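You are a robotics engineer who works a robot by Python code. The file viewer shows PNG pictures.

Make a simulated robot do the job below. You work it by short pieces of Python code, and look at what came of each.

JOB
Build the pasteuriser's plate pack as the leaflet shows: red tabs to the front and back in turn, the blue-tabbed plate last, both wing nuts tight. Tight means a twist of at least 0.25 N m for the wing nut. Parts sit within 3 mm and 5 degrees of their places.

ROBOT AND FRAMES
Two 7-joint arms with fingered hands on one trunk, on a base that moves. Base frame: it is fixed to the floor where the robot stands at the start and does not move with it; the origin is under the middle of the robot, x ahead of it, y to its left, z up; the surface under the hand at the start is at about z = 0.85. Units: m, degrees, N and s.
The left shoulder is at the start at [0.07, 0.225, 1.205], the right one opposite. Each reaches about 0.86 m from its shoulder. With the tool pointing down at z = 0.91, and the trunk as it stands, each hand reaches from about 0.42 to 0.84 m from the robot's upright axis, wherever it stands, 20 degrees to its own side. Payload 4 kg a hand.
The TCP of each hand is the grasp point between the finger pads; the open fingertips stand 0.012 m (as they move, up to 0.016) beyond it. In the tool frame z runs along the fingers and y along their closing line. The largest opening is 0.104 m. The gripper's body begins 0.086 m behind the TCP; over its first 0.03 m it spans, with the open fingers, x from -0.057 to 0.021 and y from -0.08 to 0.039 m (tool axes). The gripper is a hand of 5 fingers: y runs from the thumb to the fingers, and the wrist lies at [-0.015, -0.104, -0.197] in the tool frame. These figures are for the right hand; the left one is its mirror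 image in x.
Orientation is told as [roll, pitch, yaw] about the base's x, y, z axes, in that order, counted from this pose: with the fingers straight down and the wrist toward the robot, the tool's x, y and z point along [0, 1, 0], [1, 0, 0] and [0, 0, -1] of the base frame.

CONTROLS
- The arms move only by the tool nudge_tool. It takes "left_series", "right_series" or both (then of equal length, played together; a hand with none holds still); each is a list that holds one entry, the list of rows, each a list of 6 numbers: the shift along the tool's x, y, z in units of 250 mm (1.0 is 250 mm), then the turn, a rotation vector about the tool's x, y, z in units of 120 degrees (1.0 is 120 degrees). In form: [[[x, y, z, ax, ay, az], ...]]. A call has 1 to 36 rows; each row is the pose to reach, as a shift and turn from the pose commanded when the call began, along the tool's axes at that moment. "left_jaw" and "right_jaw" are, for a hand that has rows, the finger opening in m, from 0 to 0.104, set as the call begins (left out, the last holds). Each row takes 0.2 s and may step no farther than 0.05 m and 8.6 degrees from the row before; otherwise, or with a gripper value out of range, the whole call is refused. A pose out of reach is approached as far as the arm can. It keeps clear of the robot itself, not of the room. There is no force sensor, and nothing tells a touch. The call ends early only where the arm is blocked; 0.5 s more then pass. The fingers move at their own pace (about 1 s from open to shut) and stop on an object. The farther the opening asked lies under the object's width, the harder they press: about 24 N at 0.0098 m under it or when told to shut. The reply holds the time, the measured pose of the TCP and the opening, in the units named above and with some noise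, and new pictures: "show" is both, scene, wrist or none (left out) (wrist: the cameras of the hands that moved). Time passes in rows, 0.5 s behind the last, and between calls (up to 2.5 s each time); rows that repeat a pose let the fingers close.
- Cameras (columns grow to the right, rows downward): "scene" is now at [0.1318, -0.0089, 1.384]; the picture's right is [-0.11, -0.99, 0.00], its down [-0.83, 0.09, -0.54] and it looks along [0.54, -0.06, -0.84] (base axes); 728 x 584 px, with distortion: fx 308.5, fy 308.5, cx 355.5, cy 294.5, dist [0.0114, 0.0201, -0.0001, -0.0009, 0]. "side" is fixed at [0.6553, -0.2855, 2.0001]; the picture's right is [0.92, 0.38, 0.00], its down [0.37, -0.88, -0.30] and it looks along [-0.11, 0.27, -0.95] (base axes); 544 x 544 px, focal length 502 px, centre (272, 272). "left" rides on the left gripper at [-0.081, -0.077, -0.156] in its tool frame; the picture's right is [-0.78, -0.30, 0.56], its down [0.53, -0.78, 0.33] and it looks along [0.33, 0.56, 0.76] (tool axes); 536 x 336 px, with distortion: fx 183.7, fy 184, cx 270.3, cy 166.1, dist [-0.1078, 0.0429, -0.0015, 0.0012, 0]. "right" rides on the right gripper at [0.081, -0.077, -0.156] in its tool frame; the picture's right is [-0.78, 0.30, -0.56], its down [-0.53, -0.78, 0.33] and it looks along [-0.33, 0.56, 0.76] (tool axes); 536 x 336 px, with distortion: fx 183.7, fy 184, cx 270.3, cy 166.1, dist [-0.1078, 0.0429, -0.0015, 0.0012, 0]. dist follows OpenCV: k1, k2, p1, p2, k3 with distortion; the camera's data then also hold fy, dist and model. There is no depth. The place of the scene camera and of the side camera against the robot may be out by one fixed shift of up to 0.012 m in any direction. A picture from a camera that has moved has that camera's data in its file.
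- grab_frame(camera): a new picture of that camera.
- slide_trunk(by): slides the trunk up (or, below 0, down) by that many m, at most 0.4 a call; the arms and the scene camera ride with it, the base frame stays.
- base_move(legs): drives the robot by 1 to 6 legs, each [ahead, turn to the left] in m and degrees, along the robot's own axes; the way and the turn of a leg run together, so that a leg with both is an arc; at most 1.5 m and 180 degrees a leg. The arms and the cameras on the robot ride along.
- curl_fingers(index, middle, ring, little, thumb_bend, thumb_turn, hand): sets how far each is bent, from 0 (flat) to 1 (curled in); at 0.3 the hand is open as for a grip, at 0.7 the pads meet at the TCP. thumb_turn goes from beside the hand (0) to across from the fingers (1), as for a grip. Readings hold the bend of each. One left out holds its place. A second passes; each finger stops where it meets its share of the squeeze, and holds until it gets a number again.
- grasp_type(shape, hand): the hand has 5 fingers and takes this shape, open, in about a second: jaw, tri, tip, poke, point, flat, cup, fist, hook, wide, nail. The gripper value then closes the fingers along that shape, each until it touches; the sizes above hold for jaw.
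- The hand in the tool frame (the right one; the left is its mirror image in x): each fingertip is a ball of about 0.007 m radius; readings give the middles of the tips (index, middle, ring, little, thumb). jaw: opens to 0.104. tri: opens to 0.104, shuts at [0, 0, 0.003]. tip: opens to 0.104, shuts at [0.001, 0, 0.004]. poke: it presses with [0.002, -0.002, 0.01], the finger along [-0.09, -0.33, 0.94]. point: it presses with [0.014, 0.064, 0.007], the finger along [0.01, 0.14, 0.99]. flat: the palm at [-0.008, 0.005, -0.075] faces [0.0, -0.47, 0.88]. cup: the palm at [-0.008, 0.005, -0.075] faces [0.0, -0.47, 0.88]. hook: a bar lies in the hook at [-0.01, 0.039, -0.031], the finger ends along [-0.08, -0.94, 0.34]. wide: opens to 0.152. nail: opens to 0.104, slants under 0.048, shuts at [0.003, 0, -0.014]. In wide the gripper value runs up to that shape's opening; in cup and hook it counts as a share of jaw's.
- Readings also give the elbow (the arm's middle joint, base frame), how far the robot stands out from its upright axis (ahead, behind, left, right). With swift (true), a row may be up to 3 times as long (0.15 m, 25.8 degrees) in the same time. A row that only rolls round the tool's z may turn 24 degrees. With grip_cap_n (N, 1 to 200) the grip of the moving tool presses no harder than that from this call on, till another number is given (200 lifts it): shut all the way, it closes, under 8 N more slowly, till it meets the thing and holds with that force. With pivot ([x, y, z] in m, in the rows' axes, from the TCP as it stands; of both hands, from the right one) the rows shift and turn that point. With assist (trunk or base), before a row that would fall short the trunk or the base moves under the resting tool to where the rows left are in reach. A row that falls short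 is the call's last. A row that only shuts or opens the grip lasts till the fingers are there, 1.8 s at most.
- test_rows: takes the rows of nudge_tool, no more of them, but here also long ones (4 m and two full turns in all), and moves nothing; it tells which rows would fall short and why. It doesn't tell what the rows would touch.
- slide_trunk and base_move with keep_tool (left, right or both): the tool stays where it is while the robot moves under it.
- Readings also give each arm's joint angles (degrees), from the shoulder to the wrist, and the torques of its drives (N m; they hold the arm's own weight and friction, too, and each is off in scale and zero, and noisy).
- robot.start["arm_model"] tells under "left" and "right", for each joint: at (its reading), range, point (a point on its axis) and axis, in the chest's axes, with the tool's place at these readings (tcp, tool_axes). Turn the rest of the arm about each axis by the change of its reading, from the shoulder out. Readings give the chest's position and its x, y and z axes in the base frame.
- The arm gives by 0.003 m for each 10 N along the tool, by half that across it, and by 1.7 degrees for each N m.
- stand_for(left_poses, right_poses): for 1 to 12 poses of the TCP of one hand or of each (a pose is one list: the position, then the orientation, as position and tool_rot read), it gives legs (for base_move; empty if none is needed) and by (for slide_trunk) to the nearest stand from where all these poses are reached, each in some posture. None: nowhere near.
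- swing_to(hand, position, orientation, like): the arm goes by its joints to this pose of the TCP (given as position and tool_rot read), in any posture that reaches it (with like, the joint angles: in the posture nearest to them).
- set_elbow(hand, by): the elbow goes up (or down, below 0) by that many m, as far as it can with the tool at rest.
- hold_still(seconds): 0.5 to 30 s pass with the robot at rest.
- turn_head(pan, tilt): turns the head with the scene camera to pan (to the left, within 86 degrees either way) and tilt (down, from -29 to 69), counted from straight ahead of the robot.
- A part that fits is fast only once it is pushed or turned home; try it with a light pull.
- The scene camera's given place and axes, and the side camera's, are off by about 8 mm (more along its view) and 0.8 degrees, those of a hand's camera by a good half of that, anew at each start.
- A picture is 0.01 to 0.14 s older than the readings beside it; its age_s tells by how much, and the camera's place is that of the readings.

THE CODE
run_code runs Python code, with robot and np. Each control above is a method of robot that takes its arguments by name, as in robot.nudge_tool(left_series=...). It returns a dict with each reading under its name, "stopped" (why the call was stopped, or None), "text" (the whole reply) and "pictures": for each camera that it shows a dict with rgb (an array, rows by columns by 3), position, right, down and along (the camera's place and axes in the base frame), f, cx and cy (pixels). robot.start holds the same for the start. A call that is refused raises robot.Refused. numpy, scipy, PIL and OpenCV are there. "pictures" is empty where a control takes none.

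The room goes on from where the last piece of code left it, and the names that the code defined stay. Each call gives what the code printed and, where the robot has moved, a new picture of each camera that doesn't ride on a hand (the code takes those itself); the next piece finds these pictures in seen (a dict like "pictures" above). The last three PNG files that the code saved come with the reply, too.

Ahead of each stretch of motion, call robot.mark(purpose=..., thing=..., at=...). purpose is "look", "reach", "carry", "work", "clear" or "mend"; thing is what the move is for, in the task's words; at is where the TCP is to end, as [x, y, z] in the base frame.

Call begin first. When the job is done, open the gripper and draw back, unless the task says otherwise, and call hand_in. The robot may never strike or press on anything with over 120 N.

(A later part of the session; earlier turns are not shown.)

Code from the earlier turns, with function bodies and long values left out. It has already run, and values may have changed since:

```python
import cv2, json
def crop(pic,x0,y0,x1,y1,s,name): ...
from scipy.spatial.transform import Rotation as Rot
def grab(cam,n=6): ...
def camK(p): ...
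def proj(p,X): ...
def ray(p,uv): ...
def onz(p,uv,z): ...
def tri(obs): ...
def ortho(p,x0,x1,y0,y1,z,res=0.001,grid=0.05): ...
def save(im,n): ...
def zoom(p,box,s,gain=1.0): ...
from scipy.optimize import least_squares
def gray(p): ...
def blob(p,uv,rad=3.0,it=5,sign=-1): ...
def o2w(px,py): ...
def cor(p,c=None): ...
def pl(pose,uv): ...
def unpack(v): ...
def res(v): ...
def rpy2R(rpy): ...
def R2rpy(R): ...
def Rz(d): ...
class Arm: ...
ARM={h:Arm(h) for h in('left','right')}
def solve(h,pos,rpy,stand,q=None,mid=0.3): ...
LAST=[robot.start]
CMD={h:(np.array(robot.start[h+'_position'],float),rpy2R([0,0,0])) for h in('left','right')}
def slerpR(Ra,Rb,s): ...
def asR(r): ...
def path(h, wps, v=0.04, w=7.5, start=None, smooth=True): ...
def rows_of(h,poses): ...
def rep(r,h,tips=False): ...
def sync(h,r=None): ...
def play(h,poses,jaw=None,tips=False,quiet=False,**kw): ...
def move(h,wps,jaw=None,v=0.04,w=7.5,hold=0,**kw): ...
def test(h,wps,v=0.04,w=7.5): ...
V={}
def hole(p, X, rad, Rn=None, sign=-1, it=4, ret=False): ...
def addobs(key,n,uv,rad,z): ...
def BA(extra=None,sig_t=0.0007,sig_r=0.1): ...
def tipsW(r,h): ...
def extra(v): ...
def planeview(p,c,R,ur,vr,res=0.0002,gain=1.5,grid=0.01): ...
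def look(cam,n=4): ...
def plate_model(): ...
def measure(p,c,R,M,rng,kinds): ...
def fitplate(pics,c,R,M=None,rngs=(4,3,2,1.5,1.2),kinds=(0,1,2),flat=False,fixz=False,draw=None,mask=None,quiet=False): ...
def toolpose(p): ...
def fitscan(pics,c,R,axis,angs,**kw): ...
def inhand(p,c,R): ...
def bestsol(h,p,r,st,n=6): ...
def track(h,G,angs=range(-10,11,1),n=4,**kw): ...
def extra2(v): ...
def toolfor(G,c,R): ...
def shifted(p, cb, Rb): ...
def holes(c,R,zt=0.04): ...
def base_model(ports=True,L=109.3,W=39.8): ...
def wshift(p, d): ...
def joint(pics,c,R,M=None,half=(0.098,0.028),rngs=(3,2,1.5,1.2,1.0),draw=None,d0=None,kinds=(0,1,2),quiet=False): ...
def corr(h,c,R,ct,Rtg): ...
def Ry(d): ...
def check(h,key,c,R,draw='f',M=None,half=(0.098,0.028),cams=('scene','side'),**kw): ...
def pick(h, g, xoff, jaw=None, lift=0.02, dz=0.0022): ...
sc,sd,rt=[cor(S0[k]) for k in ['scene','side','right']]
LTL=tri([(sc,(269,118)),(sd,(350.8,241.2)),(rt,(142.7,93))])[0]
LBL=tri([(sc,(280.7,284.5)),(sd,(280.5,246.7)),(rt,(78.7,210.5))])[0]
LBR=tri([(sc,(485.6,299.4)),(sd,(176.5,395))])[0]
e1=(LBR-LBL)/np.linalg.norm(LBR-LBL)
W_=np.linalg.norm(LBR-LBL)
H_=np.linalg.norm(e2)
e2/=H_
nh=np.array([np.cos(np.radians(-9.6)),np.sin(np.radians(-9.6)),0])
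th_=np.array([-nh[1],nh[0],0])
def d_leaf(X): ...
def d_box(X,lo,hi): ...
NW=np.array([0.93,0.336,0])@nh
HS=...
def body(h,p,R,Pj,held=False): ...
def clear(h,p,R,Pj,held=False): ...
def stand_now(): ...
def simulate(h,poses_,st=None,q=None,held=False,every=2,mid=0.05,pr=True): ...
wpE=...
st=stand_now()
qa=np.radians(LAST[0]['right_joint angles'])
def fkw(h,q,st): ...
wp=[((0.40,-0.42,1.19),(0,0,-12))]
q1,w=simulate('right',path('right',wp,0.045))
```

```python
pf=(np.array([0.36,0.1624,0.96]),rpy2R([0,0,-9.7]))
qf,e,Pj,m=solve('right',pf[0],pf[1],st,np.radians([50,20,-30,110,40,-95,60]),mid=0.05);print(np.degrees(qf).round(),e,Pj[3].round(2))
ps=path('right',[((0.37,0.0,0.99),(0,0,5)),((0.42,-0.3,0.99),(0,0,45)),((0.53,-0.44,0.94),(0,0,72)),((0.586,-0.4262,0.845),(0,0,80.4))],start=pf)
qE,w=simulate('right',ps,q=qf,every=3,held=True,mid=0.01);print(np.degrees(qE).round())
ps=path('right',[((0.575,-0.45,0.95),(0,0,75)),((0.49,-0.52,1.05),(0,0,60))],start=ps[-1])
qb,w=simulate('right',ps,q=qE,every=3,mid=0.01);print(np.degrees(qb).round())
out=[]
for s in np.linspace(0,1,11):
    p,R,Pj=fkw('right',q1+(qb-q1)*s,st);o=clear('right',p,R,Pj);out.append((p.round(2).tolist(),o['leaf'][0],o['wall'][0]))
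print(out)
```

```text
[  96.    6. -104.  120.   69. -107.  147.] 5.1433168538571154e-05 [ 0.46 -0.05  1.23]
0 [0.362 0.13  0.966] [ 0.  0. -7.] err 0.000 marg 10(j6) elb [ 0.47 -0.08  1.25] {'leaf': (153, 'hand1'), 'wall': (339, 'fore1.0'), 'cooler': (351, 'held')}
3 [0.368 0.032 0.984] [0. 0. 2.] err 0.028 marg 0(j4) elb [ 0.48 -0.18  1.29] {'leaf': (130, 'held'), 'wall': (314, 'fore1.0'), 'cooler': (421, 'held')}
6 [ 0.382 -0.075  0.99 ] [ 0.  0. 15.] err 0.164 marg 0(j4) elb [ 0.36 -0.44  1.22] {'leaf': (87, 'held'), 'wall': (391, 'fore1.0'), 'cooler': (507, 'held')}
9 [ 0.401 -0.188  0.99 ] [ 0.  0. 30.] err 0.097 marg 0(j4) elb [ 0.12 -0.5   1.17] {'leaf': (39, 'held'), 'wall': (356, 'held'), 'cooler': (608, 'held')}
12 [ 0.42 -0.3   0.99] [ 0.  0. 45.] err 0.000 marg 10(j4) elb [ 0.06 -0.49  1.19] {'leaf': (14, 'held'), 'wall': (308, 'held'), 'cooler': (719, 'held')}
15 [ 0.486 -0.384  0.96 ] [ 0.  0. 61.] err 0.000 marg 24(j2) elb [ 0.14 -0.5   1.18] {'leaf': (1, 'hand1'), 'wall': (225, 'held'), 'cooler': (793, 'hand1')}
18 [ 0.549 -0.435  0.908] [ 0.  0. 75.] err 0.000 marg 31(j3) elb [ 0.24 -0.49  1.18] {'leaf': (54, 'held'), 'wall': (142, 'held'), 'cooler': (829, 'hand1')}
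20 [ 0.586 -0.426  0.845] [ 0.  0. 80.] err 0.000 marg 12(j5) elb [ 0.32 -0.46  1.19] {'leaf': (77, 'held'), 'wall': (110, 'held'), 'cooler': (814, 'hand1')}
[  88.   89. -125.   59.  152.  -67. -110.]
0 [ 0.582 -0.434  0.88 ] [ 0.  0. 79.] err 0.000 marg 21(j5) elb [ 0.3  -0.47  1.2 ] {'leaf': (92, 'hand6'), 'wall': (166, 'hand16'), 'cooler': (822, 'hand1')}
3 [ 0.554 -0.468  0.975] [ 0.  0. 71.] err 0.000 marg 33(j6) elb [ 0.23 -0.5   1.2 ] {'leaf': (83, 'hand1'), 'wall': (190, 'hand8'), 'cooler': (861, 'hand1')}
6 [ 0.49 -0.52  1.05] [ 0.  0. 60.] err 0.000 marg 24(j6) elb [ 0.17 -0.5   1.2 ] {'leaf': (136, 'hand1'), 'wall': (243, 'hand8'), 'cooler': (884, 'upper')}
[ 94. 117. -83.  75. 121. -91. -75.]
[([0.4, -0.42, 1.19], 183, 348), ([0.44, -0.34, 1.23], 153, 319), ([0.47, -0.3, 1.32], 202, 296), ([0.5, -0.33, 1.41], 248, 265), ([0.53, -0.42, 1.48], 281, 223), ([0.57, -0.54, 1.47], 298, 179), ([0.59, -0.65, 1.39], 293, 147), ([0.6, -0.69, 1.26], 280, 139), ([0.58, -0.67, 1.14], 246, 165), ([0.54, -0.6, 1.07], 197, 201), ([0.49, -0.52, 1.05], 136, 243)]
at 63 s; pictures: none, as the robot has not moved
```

```python
def swivel_solutions(h,p,R,st,n=24):
    # all postures (normal wrist branch) for elbow swivel angles
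    a=ARM[h];Rc=Rz(st[2]);c=np.array([st[0],st[1],st[3]]);pl_=Rc.T@(np.array(p)-c);Rl=Rc.T@R
    t0,R0a,P0,A0=a.fk(a.q0);wt=R0a.T@(P0[5]-t0);Wp=pl_+Rl@wt;S=P0[1];d=np.linalg.norm(Wp-S)
    return d
def dp_path(h,ps,st,held=True,seeds=10):
    rs=np.random.RandomState(1);out=[];qs=[]
    for p,R in ps:
        cand=[]
        init=qs[:4]+[np.radians([rs.uniform(0,110),rs.uniform(0,100),rs.uniform(-110,10),90,rs.uniform(20,120),-90,rs.uniform(-90,120)]) for _ in range(3 if qs else seeds)]
        for q0 in init:
            q,e,Pj,m=solve(h,p,R,st,q0,mid=0.03)
            if e<1e-3 and q[5]<0: o=clear(h,p,R,Pj,held);cand.append((min(m.min(),o['leaf'][0]/2),m.min(),m.argmin()+1,o['leaf'],q,Pj[3]))
        cand.sort(key=lambda a:-a[0]);qs=[c[4] for c in cand]
        out.append(cand[0] if cand else None)
    return out
import time
pts=[((0.586,-0.4262,0.845),80.4),((0.50,-0.43,0.90),70),((0.40,-0.33,0.90),60),((0.375,-0.2,0.90),50),((0.38,-0.08,0.94),35),((0.38,0.02,0.975),20),((0.37,0.1,0.975),0),((0.36,0.1624,0.96),-9.7),((0.36,0.1624,0.915),-9.7)]
ps=[(np.array(p),rpy2R([0,0,y])) for p,y in pts]
for hd,zc in((25,1.205),(25,1.28),(12,1.205),(12,1.24)):
    t=time.time();o=dp_path('right',ps,(0,0,hd,zc));print(hd,zc,round(time.time()-t))
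    for (p,y),c in zip(pts,o): print('   ',p,'--' if c is None else ('%d(j%d)'%(c[1],c[2]),c[3],np.degrees(c[4]).round().tolist(),c[5].round(2).tolist()))
```

```text
25 1.205 3
    (0.586, -0.4262, 0.845) ('29(j6)', (77, 'held'), [-11.0, 68.0, 17.0, 58.0, 106.0, -85.0, -95.0], [0.29, -0.46, 1.09])
    (0.5, -0.43, 0.9) ('24(j6)', (54, 'hand1'), [-39.0, 53.0, 58.0, 87.0, 98.0, -91.0, -75.0], [0.18, -0.47, 1.06])
    (0.4, -0.33, 0.9) ('21(j4)', (5, 'held'), [-44.0, 30.0, 64.0, 123.0, 88.0, -89.0, -53.0], [0.07, -0.42, 1.0])
    (0.375, -0.2, 0.9) --
    (0.38, -0.08, 0.94) --
    (0.38, 0.02, 0.975) --
    (0.37, 0.1, 0.975) ('9(j4)', (138, 'held'), [103.0, 18.0, -108.0, 135.0, 66.0, -100.0, 142.0], [0.48, -0.12, 1.27])
    (0.36, 0.1624, 0.96) ('15(j6)', (160, 'hand1'), [103.0, 4.0, -109.0, 120.0, 74.0, -100.0, 150.0], [0.45, -0.04, 1.27])
    (0.36, 0.1624, 0.915) ('16(j6)', (137, 'hand1'), [97.0, 3.0, -113.0, 118.0, 67.0, -99.0, 151.0], [0.46, -0.03, 1.24])
25 1.28 3
    (0.586, -0.4262, 0.845) ('32(j6)', (77, 'held'), [1.0, 63.0, 4.0, 46.0, 103.0, -82.0, -104.0], [0.3, -0.43, 1.13])
    (0.5, -0.43, 0.9) ('30(j6)', (54, 'hand1'), [-34.0, 50.0, 48.0, 81.0, 94.0, -85.0, -83.0], [0.18, -0.46, 1.11])
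    (0.4, -0.33, 0.9) ('22(j1)', (5, 'held'), [-43.0, 26.0, 54.0, 116.0, 81.0, -82.0, -62.0], [0.05, -0.4, 1.06])
    (0.375, -0.2, 0.9) ('6(j4)', (3, 'held'), [-41.0, 14.0, 38.0, 138.0, 57.0, -76.0, -38.0], [0.02, -0.34, 1.03])
    (0.38, -0.08, 0.94) --
    (0.38, 0.02, 0.975) --
    (0.37, 0.1, 0.975) ('12(j4)', (138, 'held'), [90.0, 18.0, -114.0, 131.0, 51.0, -102.0, 142.0], [0.48, -0.11, 1.27])
    (0.36, 0.1624, 0.96) ('10(j6)', (160, 'hand1'), [86.0, 5.0, -110.0, 116.0, 58.0, -105.0, 148.0], [0.46, -0.05, 1.25])
    (0.36, 0.1624, 0.915) ('11(j6)', (137, 'hand1'), [79.0, 5.0, -113.0, 112.0, 50.0, -104.0, 147.0], [0.46, -0.05, 1.21])
12 1.205 3
    (0.586, -0.4262, 0.845) ('38(j6)', (77, 'held'), [52.0, 68.0, -63.0, 52.0, 123.0, -76.0, -97.0], [0.29, -0.48, 1.13])
    (0.5, -0.43, 0.9) ('28(j5)', (54, 'hand1'), [42.0, 93.0, -64.0, 84.0, 135.0, -59.0, -86.0], [0.19, -0.53, 1.21])
    (0.4, -0.33, 0.9) ('22(j4)', (5, 'held'), [40.0, 109.0, -74.0, 121.0, 128.0, -29.0, -65.0], [0.13, -0.53, 1.28])
    (0.375, -0.2, 0.9) ('1(j4)', (3, 'held'), [24.0, 99.0, -57.0, 142.0, 51.0, -29.0, 26.0], [0.18, -0.53, 1.24])
    (0.38, -0.08, 0.94) --
    (0.38, 0.02, 0.975) ('2(j4)', (92, 'held'), [78.0, 33.0, -87.0, 142.0, 44.0, -100.0, 95.0], [0.42, -0.31, 1.15])
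    (0.37, 0.1, 0.975) ('8(j6)', (138, 'held'), [91.0, 9.0, -97.0, 126.0, 57.0, -107.0, 126.0], [0.44, -0.17, 1.21])
    (0.36, 0.1624, 0.96) ('11(j6)', (160, 'hand1'), [96.0, -6.0, -103.0, 110.0, 66.0, -103.0, 137.0], [0.42, -0.09, 1.23])
    (0.36, 0.1624, 0.915) ('15(j2)', (137, 'hand1'), [93.0, -8.0, -109.0, 108.0, 63.0, -99.0, 140.0], [0.42, -0.08, 1.22])
12 1.24 3
    (0.586, -0.4262, 0.845) ('39(j6)', (77, 'held'), [49.0, 65.0, -62.0, 46.0, 123.0, -75.0, -101.0], [0.3, -0.46, 1.14])
    (0.5, -0.43, 0.9) ('27(j5)', (54, 'hand1'), [35.0, 91.0, -62.0, 82.0, 137.0, -56.0, -90.0], [0.2, -0.53, 1.23])
    (0.4, -0.33, 0.9) ('25(j4)', (5, 'held'), [33.0, 106.0, -73.0, 119.0, 131.0, -23.0, -71.0], [0.15, -0.53, 1.3])
    (0.375, -0.2, 0.9) ('5(j4)', (3, 'held'), [20.0, 94.0, -59.0, 139.0, 41.0, -28.0, 30.0], [0.19, -0.53, 1.25])
    (0.38, -0.08, 0.94) --
    (0.38, 0.02, 0.975) ('3(j4)', (92, 'held'), [70.0, 34.0, -88.0, 140.0, 35.0, -100.0, 92.0], [0.41, -0.31, 1.14])
    (0.37, 0.1, 0.975) ('5(j6)', (132, 'fore1.0'), [81.0, 9.0, -97.0, 124.0, 48.0, -110.0, 123.0], [0.44, -0.17, 1.19])
    (0.36, 0.1624, 0.96) ('7(j6)', (160, 'hand1'), [86.0, -5.0, -102.0, 109.0, 57.0, -107.0, 135.0], [0.42, -0.09, 1.21])
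    (0.36, 0.1624, 0.915) ('15(j2)', (137, 'hand1'), [87.0, -8.0, -111.0, 106.0, 57.0, -99.0, 140.0], [0.42, -0.08, 1.22])
at 63 s; pictures: none, as the robot has not moved
```

```python
def arc(st,d,a):
    x,y,hd,z=st;h0=np.radians(hd);ar=np.radians(a)
    if abs(a)<1e-6: return (x+d*np.cos(h0),y+d*np.sin(h0),hd,z)
    return (x+d/ar*(np.sin(h0+ar)-np.sin(h0)),y-d/ar*(np.cos(h0+ar)-np.cos(h0)),hd+a,z)
pts=[((0.30,-0.35,0.97),50),((0.34,-0.2,0.975),30),((0.36,-0.05,0.98),12),((0.365,0.08,0.975),0),((0.36,0.1624,0.96),-9.7),((0.36,0.1624,0.915),-9.7)]
ps=[(np.array(p),rpy2R([0,0,y])) for p,y in pts]
for stx in [arc((0,0,25,1.205),-0.15,0),arc((0,0,25,1.205),-0.2,0),arc((0,0,25,1.205),-0.2,10),arc((0,0,0,1.205),-0.17,30),(-0.17,0.03,20,1.205)]:
    o=dp_path('right',ps,stx);print(np.round(stx,3))
    for (p,y),c in zip(pts,o): print('   ',p,'--' if c is None else ('%d(j%d)'%(c[1],c[2]),np.degrees(c[4]).round().tolist(),c[5].round(2).tolist()))
    for n,(h,p,rr) in {'Lfix':('left',(0.36,0.163,0.915),(0,0,-9.7)),'FL':('left',(0.294,-0.228,0.858),(0,0,-99.7)),'FR':('right',(0.294,-0.228,0.858),(0,0,-99.7)),'nut1':('left',(0.487,0.144,0.865),(0,0,-90))}.items():
        b=bestsol(h,p,rr,stx,4);print('   ',n,'--' if b is None else ('%d(j%d)'%(b[3].min(),b[3].argmin()+1),np.degrees(b[0]).round().tolist()))
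```

```text
[-0.136 -0.063 25.     1.205]
    (0.3, -0.35, 0.97) ('13(j4)', [-38.0, 39.0, 65.0, 131.0, 85.0, -90.0, -27.0], [-0.01, -0.5, 1.01])
    (0.34, -0.2, 0.975) ('0(j4)', [-20.0, 63.0, 25.0, 144.0, 55.0, -80.0, 33.0], [0.12, -0.52, 1.06])
    (0.36, -0.05, 0.98) ('9(j4)', [56.0, 52.0, -59.0, 135.0, 40.0, -102.0, 79.0], [0.3, -0.38, 1.09])
    (0.365, 0.08, 0.975) ('19(j6)', [93.0, 27.0, -100.0, 113.0, 55.0, -95.0, 112.0], [0.35, -0.23, 1.22])
    (0.36, 0.1624, 0.96) ('17(j6)', [93.0, 9.0, -101.0, 94.0, 60.0, -97.0, 120.0], [0.33, -0.13, 1.22])
    (0.36, 0.1624, 0.915) ('20(j6)', [88.0, 8.0, -104.0, 92.0, 56.0, -95.0, 121.0], [0.33, -0.13, 1.19])
    Lfix ('42(j4)', [61.0, 25.0, -70.0, 101.0, 44.0, -70.0, 36.0])
    FL --
    FR ('12(j6)', [86.0, 59.0, -116.0, 125.0, -101.0, 103.0, 15.0])
    nut1 --
[-0.181 -0.085 25.     1.205]
    (0.3, -0.35, 0.97) ('17(j4)', [-33.0, 47.0, 55.0, 126.0, 82.0, -86.0, -23.0], [-0.01, -0.53, 1.02])
    (0.34, -0.2, 0.975) ('8(j4)', [-3.0, 76.0, 3.0, 135.0, 56.0, -71.0, 40.0], [0.13, -0.54, 1.12])
    (0.36, -0.05, 0.98) ('19(j4)', [69.0, 51.0, -71.0, 125.0, 44.0, -93.0, 79.0], [0.27, -0.39, 1.13])
    (0.365, 0.08, 0.975) ('23(j6)', [92.0, 25.0, -98.0, 103.0, 54.0, -91.0, 104.0], [0.31, -0.24, 1.21])
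    (0.36, 0.1624, 0.96) ('20(j6)', [90.0, 7.0, -99.0, 82.0, 57.0, -94.0, 111.0], [0.29, -0.14, 1.2])
    (0.36, 0.1624, 0.915) ('23(j6)', [86.0, 7.0, -101.0, 80.0, 53.0, -92.0, 112.0], [0.28, -0.14, 1.18])
    Lfix ('43(j2)', [62.0, 21.0, -67.0, 89.0, 47.0, -67.0, 28.0])
    FL --
    FR ('13(j6)', [88.0, 54.0, -117.0, 115.0, -98.0, 102.0, 9.0])
    nut1 --
[-0.173 -0.1   35.     1.205]
    (0.3, -0.35, 0.97) ('13(j4)', [-40.0, 34.0, 72.0, 130.0, 83.0, -92.0, -26.0], [-0.01, -0.5, 1.0])
    (0.34, -0.2, 0.975) ('2(j4)', [-26.0, 55.0, 36.0, 142.0, 53.0, -85.0, 30.0], [0.12, -0.51, 1.04])
    (0.36, -0.05, 0.98) ('11(j4)', [51.0, 60.0, -52.0, 132.0, 41.0, -101.0, 79.0], [0.29, -0.39, 1.1])
    (0.365, 0.08, 0.975) ('19(j6)', [93.0, 36.0, -99.0, 111.0, 55.0, -95.0, 110.0], [0.34, -0.23, 1.21])
    (0.36, 0.1624, 0.96) ('17(j6)', [92.0, 19.0, -100.0, 91.0, 59.0, -97.0, 117.0], [0.32, -0.13, 1.21])
    (0.36, 0.1624, 0.915) ('20(j6)', [87.0, 18.0, -103.0, 89.0, 55.0, -94.0, 119.0], [0.32, -0.13, 1.18])
    Lfix ('32(j2)', [66.0, 10.0, -72.0, 80.0, 51.0, -63.0, 21.0])
    FL --
    FR ('10(j6)', [81.0, 68.0, -110.0, 123.0, -101.0, 104.0, 13.0])
    nut1 --
[-0.162 -0.043 30.     1.205]
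    (0.3, -0.35, 0.97) ('19(j4)', [-40.0, 37.0, 72.0, 124.0, 86.0, -93.0, -33.0], [-0.02, -0.47, 1.01])
    (0.34, -0.2, 0.975) ('3(j4)', [-29.0, 53.0, 41.0, 140.0, 58.0, -84.0, 21.0], [0.08, -0.48, 1.03])
    (0.36, -0.05, 0.98) ('8(j4)', [36.0, 57.0, -35.0, 136.0, 38.0, -103.0, 69.0], [0.25, -0.37, 1.06])
    (0.365, 0.08, 0.975) ('3(j6)', [65.0, 36.0, -68.0, 117.0, 37.0, -111.0, 93.0], [0.32, -0.23, 1.1])
    (0.36, 0.1624, 0.96) ('3(j6)', [75.0, 21.0, -80.0, 99.0, 41.0, -111.0, 108.0], [0.32, -0.14, 1.13])
    (0.36, 0.1624, 0.915) ('10(j6)', [75.0, 21.0, -88.0, 98.0, 42.0, -104.0, 112.0], [0.32, -0.14, 1.13])
    Lfix ('36(j2)', [65.0, 13.0, -74.0, 89.0, 45.0, -67.0, 34.0])
    FL --
    FR ('9(j6)', [78.0, 71.0, -108.0, 125.0, -106.0, 106.0, 7.0])
    nut1 --
[-0.17   0.03  20.     1.205]
    (0.3, -0.35, 0.97) ('28(j2)', [75.0, 119.0, -89.0, 112.0, 122.0, -49.0, -52.0], [-0.05, -0.49, 1.24])
    (0.34, -0.2, 0.975) ('13(j4)', [-17.0, 56.0, 31.0, 130.0, 63.0, -82.0, 10.0], [0.04, -0.43, 1.03])
    (0.36, -0.05, 0.98) ('12(j4)', [36.0, 55.0, -32.0, 132.0, 40.0, -96.0, 57.0], [0.18, -0.36, 1.05])
    (0.365, 0.08, 0.975) ('7(j6)', [63.0, 35.0, -65.0, 118.0, 35.0, -107.0, 84.0], [0.27, -0.23, 1.09])
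    (0.36, 0.1624, 0.96) ('5(j6)', [72.0, 19.0, -77.0, 103.0, 37.0, -110.0, 100.0], [0.29, -0.14, 1.11])
    (0.36, 0.1624, 0.915) ('12(j6)', [72.0, 20.0, -85.0, 101.0, 38.0, -103.0, 105.0], [0.29, -0.14, 1.11])
    Lfix ('39(j2)', [65.0, 17.0, -76.0, 97.0, 40.0, -73.0, 48.0])
    FL --
    FR ('10(j6)', [81.0, 68.0, -110.0, 119.0, -111.0, 105.0, -5.0])
    nut1 --
at 63 s; pictures: none, as the robot has not moved
```

```python
robot.mark(purpose='reach',thing='third red-tabbed plate',at=[0.586,-0.426,0.845])
qb,e,Pj,m=solve('right',(0.48,-0.52,1.10),(0,0,55),st,np.radians([20,75,-10,80,105,-100,-60]),mid=0.0);print(np.degrees(qb).round(),e,Pj[3])
r=move('right',[((0.44,-0.38,1.195),(0,0,-5))],v=0.045)
try:
    r=robot.swing_to(hand='right',position=[0.48,-0.52,1.10],orientation=[0,0,55],like=[float(x) for x in np.degrees(qb)]);LAST[0]=r
    CMD['right']=(np.array([0.48,-0.52,1.10]),rpy2R([0,0,55]));rep(r,'right');rep(r,'left')
except robot.Refused as ex: print('refused',ex)
```

```text
[ -42.   65.   93.   77.   95. -115.  -59.] 0.00019153605234629572 [ 0.21491129 -0.48756035  1.11513748]
t 65.1 right pos [ 0.4393 -0.3826  1.192 ] rot [0.4, -0.1, -5.1] gap 0.1036 err mm [-0.7 -2.6 -3. ] deg [ 0.4 -0.1 -0.1] stopped None
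   q [102.7, 122.6, -55.3, 125.0, -88.5, 99.0, -150.7] elbow [0.131, -0.5015, 1.1829] chest [-0.0004, -0.0009, 1.207] tq [-2.68, -5.03, 7.92, 0.64, -0.22, -0.14, -0.26]
refused it found no way there; nothing moved
at 65 s; pictures: scene, side
```

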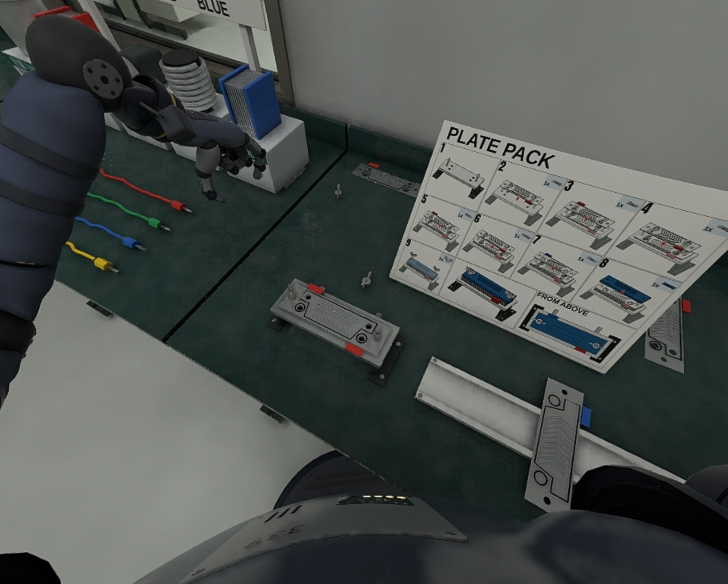

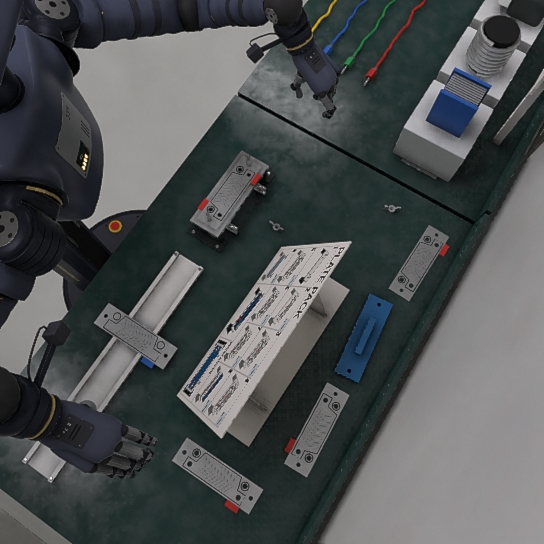

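```python
st=stand_now();qa=np.radians(LAST[0]['right_joint angles'])
ps=path('right',[((0.575,-0.45,0.95),(0,0,75)),((0.51,-0.52,1.01),(0,0,65))],start=(np.array([0.586,-0.4262,0.845]),rpy2R([0,0,80.4])))
qb,w=simulate('right',ps,q=np.radians([10,70,-8,58,108,-82,-95]),every=9,mid=0.0);print(np.degrees(qb).round())
pa=fkw('right',qa,st)[0];pb=fkw('right',qb,st)[0]
def dev(p,a,b):
    d=b-a;s=np.clip((p-a)@d/(d@d),0,1);return np.linalg.norm(p-a-s*d)
def evalp(qm,pr=False):
    pm=fkw('right',qm,st)[0];L=0;pen=0
    for (q1_,q2_,a,b) in((qa,qm,pa,pm),(qm,qb,pm,pb)):
        last=a;md=0
        for s in np.linspace(0,1,7)[1:]:
            p,R,Pj=fkw('right',q1_+(q2_-q1_)*s,st);o=clear('right',p,R,Pj);X,rr,_=body('right',p,R,Pj)
            L+=np.linalg.norm(p-last);last=p;md=max(md,dev(p,a,b))
            low=(X[:,2]-rr)[X@nh>0.1].min()
            pen+=max(0,120-o['leaf'][0])/100+max(0,150-o['wall'][0])/100+max(0,0.96-low)*10+max(0,min(a[2],b[2])-0.03-p[2])*20
            if pr: print(p.round(2),Pj[3].round(2),Pj[5].round(2),o['leaf'][0],o['wall'][0],round(low,2))
        pen+=max(0,md-0.15)*20
        if pr: print('dev',md)
    return L+pen+0.05*(np.abs(qm-qa).max()+np.abs(qm-qb).max())+0.03*(np.abs(qm-qa).sum()+np.abs(qm-qb).sum())
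from scipy.optimize import minimize
lim=ARM['right'].lim
s_=minimize(evalp,(qa+qb)/2,method='Powell',bounds=[(l+0.15,h-0.15) for l,h in lim],options={'maxfev':700,'xtol':1e-2,'ftol':1e-2})
qm=s_.x;print(np.degrees(qm).round(),s_.fun,evalp((qa+qb)/2));evalp(qm,True)
```

```text
0 [ 0.582 -0.434  0.88 ] [ 0.  0. 79.] err 0.000 marg 34(j1) elb [ 0.28 -0.48  1.15] {'leaf': (92, 'hand6'), 'wall': (166, 'hand16'), 'cooler': (822, 'hand1')}
5 [ 0.51 -0.52  1.01] [ 0.  0. 65.] err 0.000 marg 12(j6) elb [ 0.21 -0.49  1.12] {'leaf': (129, 'hand1'), 'wall': (224, 'hand8'), 'cooler': (864, 'upper')}
[ -47.   65.   77.   69.  102. -102.  -77.]
[ 30. 133.  15. 129. 133. -29. 153.] 3.6461423246385927 9.122822178396868
[ 0.42 -0.22  1.28] [ 0.12 -0.5   1.22] [ 0.32 -0.37  1.41] 199 360 1.15
[ 0.39 -0.13  1.41] [ 0.11 -0.5   1.26] [ 0.32 -0.34  1.44] 312 381 1.17
[ 0.4  -0.11  1.5 ] [ 0.11 -0.49  1.3 ] [ 0.31 -0.31  1.46] 321 428 1.18
[ 0.42 -0.07  1.52] [ 0.12 -0.47  1.34] [ 0.31 -0.27  1.47] 398 429 1.2
[ 0.43 -0.03  1.5 ] [ 0.14 -0.46  1.38] [ 0.32 -0.22  1.48] 400 389 1.22
[0.44 0.01 1.43] [ 0.17 -0.43  1.41] [ 0.32 -0.17  1.47] 315 394 1.23
dev 0.12701048250995922
[0.47 0.01 1.42] [ 0.24 -0.44  1.39] [ 0.38 -0.18  1.49] 304 344 1.22
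[ 0.53 -0.04  1.39] [ 0.29 -0.45  1.33] [ 0.45 -0.23  1.49] 267 280 1.2
[ 0.59 -0.13  1.33] [ 0.32 -0.46  1.27] [ 0.51 -0.3   1.45] 211 207 1.17
[ 0.62 -0.25  1.23] [ 0.31 -0.47  1.21] [ 0.55 -0.39  1.38] 100 151 1.15
[ 0.6  -0.39  1.11] [ 0.27 -0.48  1.15] [ 0.55 -0.51  1.29] 34 151 1.09
[ 0.51 -0.52  1.01] [ 0.21 -0.49  1.12] [ 0.48 -0.62  1.21] 129 224 1.0
dev 0.14779775737476436
at 65 s; pictures: none, as the robot has not moved
```

```python
def q_from(elb,wr,q0):
    f=lambda v:np.r_[fkw('right',np.r_[v,0,0,0],st)[2][3]-elb,fkw('right',np.r_[v,0,0,0],st)[2][5]-wr]
    s=least_squares(f,np.radians(q0),bounds=(lim[:4,0]+0.1,lim[:4,1]-0.1));return s.x
res_=[]
for elb,wr in[((0.08,-0.42,1.0),(0.29,-0.50,1.2)),((0.10,-0.45,1.04),(0.30,-0.52,1.25)),((0.15,-0.45,1.03),(0.33,-0.55,1.25)),((0.12,-0.48,1.08),(0.32,-0.56,1.29))]:
    v=q_from(np.array(elb),np.array(wr),[0,50,20,110])
    for j5,j6 in((5,0),(-30,0),(40,0),(-60,5),(75,-5)):
        q=np.r_[v,np.radians([j5,j6,-115])];res_.append((evalp(q),q))
res_.sort(key=lambda a:a[0])
for c_,q in res_[:5]: print(round(c_,2),np.degrees(q).round())
qm=res_[0][1];evalp(qm,True)
```

```text
7.62 [ -44.   39.   98.  115.   40.    0. -115.]
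7.81 [ -44.   39.   98.  115.   75.   -5. -115.]
7.83 [ -50.   47.  103.  103.   40.    0. -115.]
7.93 [ -50.   47.  103.  103.   75.   -5. -115.]
7.95 [ -40.   31.   92.  120.   40.    0. -115.]
[ 0.46 -0.21  1.26] [ 0.21 -0.5   1.24] [ 0.37 -0.31  1.44] 186 327 1.16
[ 0.41 -0.07  1.33] [ 0.29 -0.48  1.24] [ 0.4  -0.27  1.44] 270 372 1.16
[ 0.37 -0.06  1.44] [ 0.33 -0.46  1.18] [ 0.43 -0.28  1.41] 214 352 1.12
[ 0.42 -0.19  1.51] [ 0.31 -0.45  1.09] [ 0.45 -0.34  1.35] 186 323 1.03
[ 0.48 -0.4   1.49] [ 0.22 -0.45  1.03] [ 0.41 -0.43  1.28] 203 281 0.97
[ 0.43 -0.59  1.43] [ 0.1  -0.45  1.03] [ 0.3  -0.52  1.25] 312 300 0.98
dev 0.4078180414490351
[ 0.51 -0.65  1.35] [ 0.11 -0.46  1.05] [ 0.34 -0.54  1.25] 290 225 0.99
[ 0.57 -0.67  1.25] [ 0.13 -0.47  1.06] [ 0.37 -0.56  1.24] 263 172 1.0
[ 0.59 -0.65  1.15] [ 0.15 -0.48  1.08] [ 0.4  -0.58  1.23] 227 152 1.02
[ 0.59 -0.61  1.07] [ 0.17 -0.48  1.09] [ 0.43 -0.6   1.22] 195 168 1.03
[ 0.56 -0.56  1.02] [ 0.19 -0.49  1.11] [ 0.46 -0.61  1.21] 165 193 1.01
[ 0.51 -0.52  1.01] [ 0.21 -0.49  1.12] [ 0.48 -0.62  1.21] 129 224 1.0
dev 0.15591492736619028
at 65 s; pictures: none, as the robot has not moved
```

```python
qb,e,Pj,m=solve('right',(0.51,-0.52,1.02),(0,0,62),st,np.radians([90,110,-80,72,122,-90,-78]),mid=0.0);print(np.degrees(qb).round(),Pj[3]);pb=fkw('right',qb,st)[0]
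res_=[]
for j2 in(120,135):
  for j3 in(-70,-85,-100):
    for j4 in(95,110,125):
      for j5 in(-20,15,50):
        q=np.radians([100,j2,j3,j4,j5,0,-115]);res_.append((evalp(q),q))
res_.sort(key=lambda a:a[0])
for c_,q in res_[:5]: print(round(c_,2),np.degrees(q).round())
qm=res_[0][1];evalp(qm,True)
pm,Rm,_=fkw('right',qm,st);print(pm,R2rpy(Rm))
```

```text
[ 90. 114. -88.  71. 126. -85. -81.] [ 0.18554482 -0.50492977  1.20695959]
1.58 [ 100.  135. -100.   95.   15.    0. -115.]
2.07 [ 100.  135. -100.  110.   15.    0. -115.]
2.11 [ 100.  135.  -85.   95.   15.    0. -115.]
2.17 [ 100.  135. -100.  110.   50.    0. -115.]
2.21 [ 100.  135. -100.   95.   50.    0. -115.]
[ 0.46 -0.32  1.19] [ 0.12 -0.5   1.18] [ 0.36 -0.42  1.36] 111 301 1.12
[ 0.49 -0.29  1.23] [ 0.11 -0.5   1.18] [ 0.38 -0.46  1.33] 121 280 1.12
[ 0.52 -0.32  1.27] [ 0.1  -0.5   1.17] [ 0.39 -0.49  1.29] 120 243 1.11
[ 0.57 -0.4   1.29] [ 0.09 -0.5   1.17] [ 0.39 -0.53  1.25] 136 199 1.11
[ 0.59 -0.52  1.26] [ 0.08 -0.49  1.17] [ 0.38 -0.56  1.2 ] 181 170 1.11
[ 0.57 -0.65  1.18] [ 0.07 -0.49  1.17] [ 0.36 -0.59  1.15] 252 174 1.1
dev 0.14989929096759097
[ 0.57 -0.72  1.15] [ 0.09 -0.5   1.17] [ 0.38 -0.6   1.16] 277 172 1.08
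[ 0.55 -0.75  1.1 ] [ 0.1  -0.5   1.18] [ 0.4  -0.6   1.18] 279 180 1.04
[ 0.54 -0.73  1.05] [ 0.12 -0.5   1.19] [ 0.42 -0.61  1.19] 276 195 1.01
[ 0.53 -0.68  1.01] [ 0.14 -0.51  1.2 ] [ 0.44 -0.61  1.2 ] 258 201 0.98
[ 0.52 -0.6   1.  ] [ 0.17 -0.51  1.2 ] [ 0.45 -0.62  1.21] 201 212 0.98
[ 0.51 -0.52  1.02] [ 0.19 -0.5   1.21] [ 0.47 -0.62  1.22] 130 223 1.01
dev 0.14406683984666435
[ 0.57347676 -0.65380646  1.17820107] [175.25817654  55.15485858 -18.06734009]
at 65 s; pictures: none, as the robot has not moved
```

```python
def swing(h,p,R,q):
    r=robot.swing_to(hand=h,position=[float(x) for x in p],orientation=[float(x) for x in R2rpy(R)],like=[float(x) for x in np.degrees(q)]);LAST[0]=r
    CMD[h]=(np.array(p,float),R);rep(r,h);return r
try:
    r=swing('right',pm,Rm,qm)
    r=swing('right',(0.51,-0.52,1.02),rpy2R([0,0,62]),qb)
except robot.Refused as ex: print('refused',ex)
wpE=[((0.565,-0.455,0.94),(0,0,75)),((0.586,-0.4262,0.885),(0,0,80.4))]
test('right',wpE+[((0.586,-0.4262,0.842),None)])
```

```text
t 68.5 right pos [ 0.5736 -0.6541  1.1774] rot [175.5, 55.1, -17.8] gap 0.1036 err mm [ 0.1 -0.3 -0.8] deg [ 0.1 -0.1  0.1] stopped None
   q [99.5, 135.1, -99.6, 95.1, 6.2, 0.0, -105.7] elbow [0.0658, -0.4939, 1.1637] chest [0.001, -0.0004, 1.2056] tq [-4.77, -4.26, 12.1, 3.35, 0.14, 0.57, -0.22]
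refused it found no way there; nothing moved
every row is in reach
right fingertips at the last pose, as now bent (base frame): [[0.59, -0.368, 0.839], [0.607, -0.37, 0.838], [0.624, -0.373, 0.842], [0.638, -0.377, 0.861], [0.576, -0.484, 0.84]]
at 68 s; pictures: scene, side
```

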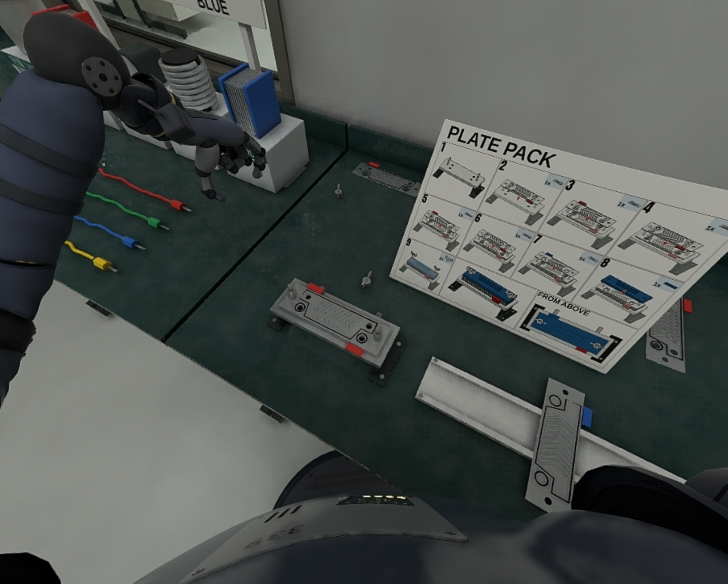

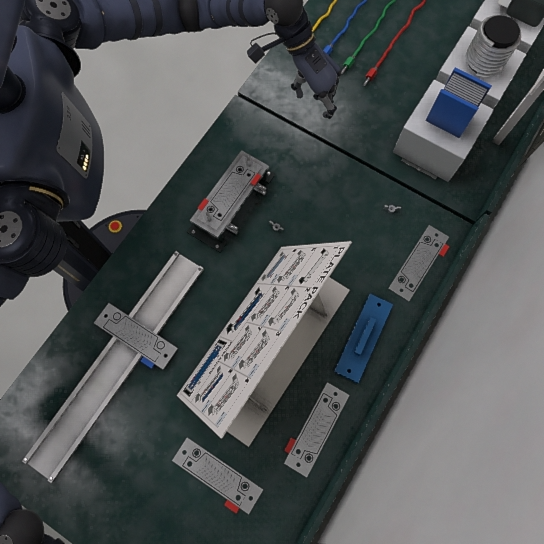

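```python
st=stand_now();qa=np.radians(LAST[0]['right_joint angles'])
qb,e,Pj,m=solve('right',(0.55,-0.475,0.955),(0,0,72),st,np.radians([75,95,-80,65,128,-78,-90]),mid=0.0);print(np.degrees(qb).round(),Pj[3])
def jrows(h,qa,qb,st,v=0.045,w=8.0):
    fine=[fkw(h,qa+(qb-qa)*s,st) for s in np.linspace(0,1,300)]
    dp=CMD[h][0]-fine[0][0];out=[];lp,lR=CMD[h];prev=None
    for p,R,Pj in fine:
        if prev is not None and(np.linalg.norm(p-lp)>v or np.degrees(np.linalg.norm(Rot.from_matrix(lR.T@R).as_rotvec()))>w):
            out.append(prev);lp,lR=prev
        prev=(p,R)
    out.append(prev);return out
ps=jrows('right',qa,qb,st);ps+=path('right',[((0.586,-0.4262,0.89),(0,0,80.4))],start=ps[-1],v=0.03);print(len(ps))
q,w=simulate('right',ps,every=4,mid=0.0);print(np.degrees(q).round(),w)
print('max turn',max(np.linalg.norm(x[3:])*120 for x in rows_of('right',ps)))
t=robot.test_rows(right_series=[rows_of('right',ps)]);print(t['text'][:300])
if 'every row is in reach' in t['text'] and w>50:
    r=robot.grasp_type(shape='nail',hand='right')
    r=play('right',ps,jaw=0.06,tips=True)
    V['E0']=look('right');V['E0side']=look('side');V['E0scene']=look('scene')
    save(zoom(V['E0'],(0,0,536,336),3,1.5),'a.png')
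```

```text
[ 70. 104. -89.  68. 140. -75. -95.] [ 0.24269961 -0.49417622  1.22704441]
23
0 [ 0.577 -0.674  1.174] [-173.   57.  -13.] err 0.000 marg 13(j2) elb [ 0.08 -0.49  1.17] {'leaf': (260, 'hand13'), 'wall': (169, 'hand0'), 'cooler': (899, 'upper')}
4 [ 0.58  -0.727  1.121] [-121.   60.   17.] err 0.000 marg 20(j2) elb [ 0.12 -0.5   1.23] {'leaf': (266, 'hand16'), 'wall': (160, 'hand0'), 'cooler': (898, 'upper')}
8 [ 0.574 -0.719  1.041] [-70.  52.  48.] err 0.000 marg 26(j2) elb [ 0.17 -0.5   1.28] {'leaf': (249, 'hand16'), 'wall': (170, 'hand0'), 'cooler': (890, 'upper')}
12 [ 0.564 -0.651  0.974] [-36.  36.  64.] err 0.000 marg 32(j2) elb [ 0.2  -0.5   1.26] {'leaf': (223, 'hand14'), 'wall': (179, 'hand10'), 'cooler': (883, 'upper')}
16 [ 0.554 -0.544  0.946] [-12.  14.  70.] err 0.000 marg 36(j5) elb [ 0.22 -0.5   1.24] {'leaf': (150, 'hand6'), 'wall': (191, 'hand8'), 'cooler': (873, 'upper')}
20 [ 0.562 -0.459  0.933] [-0.  0. 75.] err 0.000 marg 22(j5) elb [ 0.26 -0.49  1.22] {'leaf': (89, 'hand6'), 'wall': (185, 'hand8'), 'cooler': (850, 'hand1')}
22 [ 0.586 -0.426  0.89 ] [-0.  0. 80.] err 0.000 marg 20(j5) elb [ 0.3  -0.47  1.2 ] {'leaf': (84, 'hand6'), 'wall': (160, 'hand16'), 'cooler': (814, 'hand1')}
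[  67.   93.  -94.   63.  143.  -71. -103.] 84
max turn 144.92178678220228
every row is in reach
right fingertips at the last pose, as now bent (base frame): [[0.59, -0.368, 0.887], [0.607, -0.37, 0.886], [0.623, -0.373, 0.89], [0.638, -0.377, 0.909], [0.576, -0.484, 0.888]]
t 74.6 right pos [ 0.5858 -0.4252  0.8892] rot [0.0, 0.2, 80.4] gap 0.0603 err mm [-0.2  1.  -0.8] deg [-0.2  0.   0. ] stopped None
   q [75.1, 92.7, -100.8, 62.8, 142.3, -71.3, -102.4] elbow [0.3003, -0.4735, 1.2046] chest [0.0008, -0.0006, 1.2052] tq [5.08, 2.13, 8.6, 1.62, 0.52, 0.41, -0.18]
   bend [0.51, 0.93, 0.95, 0.96, 0.38, 1.0] tips [[-0.0004, 0.0369, -0.005], [-0.008, -0.0045, -0.0468], [-0.0251, -0.0073, -0.0545], [-0.0359, -0.0081, -0.0618], [-0.0005, -0.0379, -0.0058]]
at 75 s; pictures: scene, side, a.png
```

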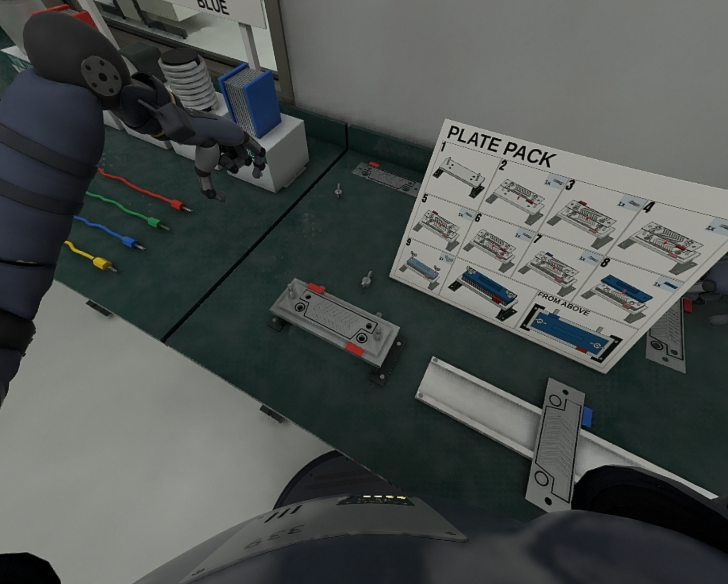

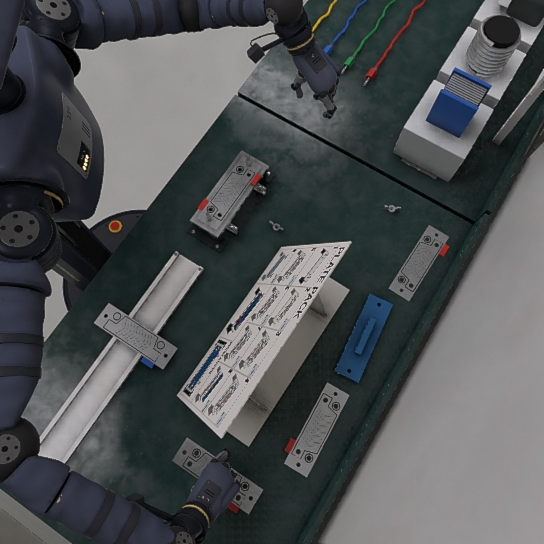

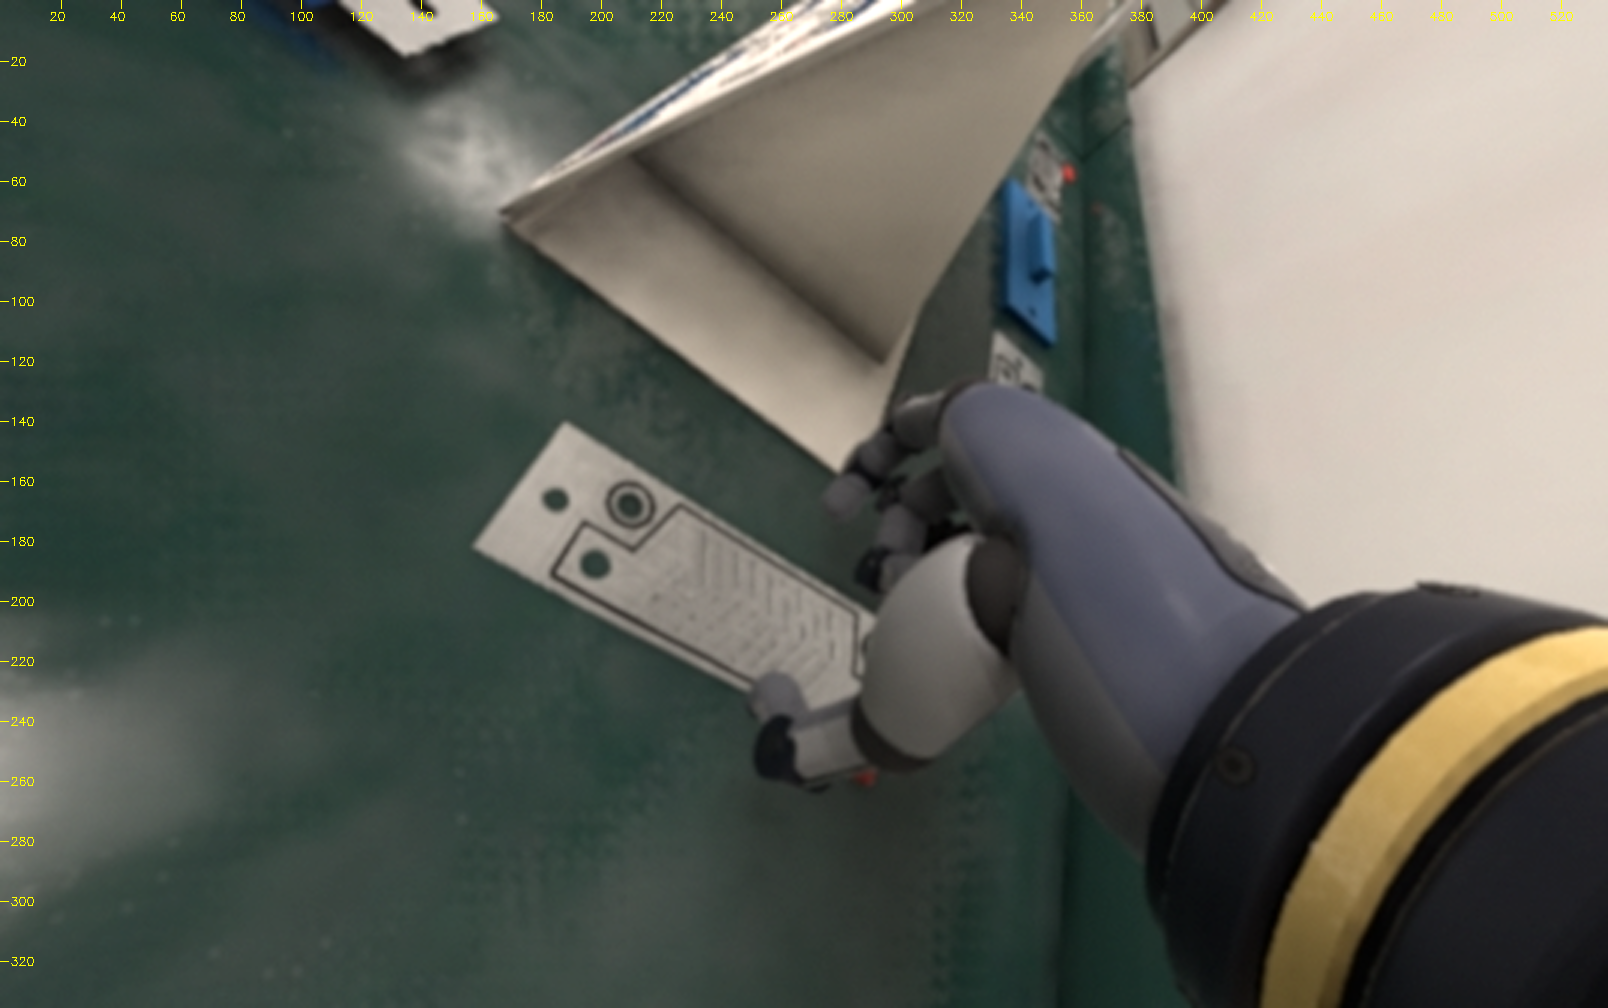

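```python
def tipview(p,tips,box,s=10,flip=False):
    pt,Rt=toolpose(p);u=proj(cor(p),pt+np.array(tips)@Rt.T);im=zoom(p,box,s,1.8)
    for a in u: cv2.circle(im,tuple(((a-box[:2]+.5)*s).astype(int).tolist()),3,(0,255,0),-1)
    print(u.round(1));return im
im1=tipview(V['A0'],[[0,0.037,-0.0048],[0,-0.0376,-0.006]],(235,145,305,275),8)
im2=tipview(V['E0'],[[0,0.037,-0.0048],[0,-0.0376,-0.006]],(236,145,306,275),8)
save(np.hstack([im1,im2]),'a.png')
cE,RE=fitplate([V['E0']],[0.5893,-0.4267,0.8489],Rz(-9.55),rngs=(6,4,3,2,1.5,1.2));print(inhand(V['E0'],cE,RE)[0].round(4),toolpose(V['E0'])[0])
fitplate([V['E0side']],[0.5893,-0.4267,0.8489],Rz(-9.55),flat=True,fixz=True);
```

```text
[[258.  171. ]
 [280.2 241.2]]
[[279.4 167.8]
 [257.7 232.9]]
fit n [190] med px 0.11 c [ 0.5877 -0.425   0.8499] heading -9.22 u-slope 0.10 v-slope 0.35
[-0.0015  0.0003  0.0377] [ 0.5862332  -0.42496075  0.88762839]
fit n [208] med px 0.10 c [ 0.5894 -0.4268  0.8489] heading -9.49 u-slope -0.00 v-slope -0.00
at 75 s; pictures: a.png
```

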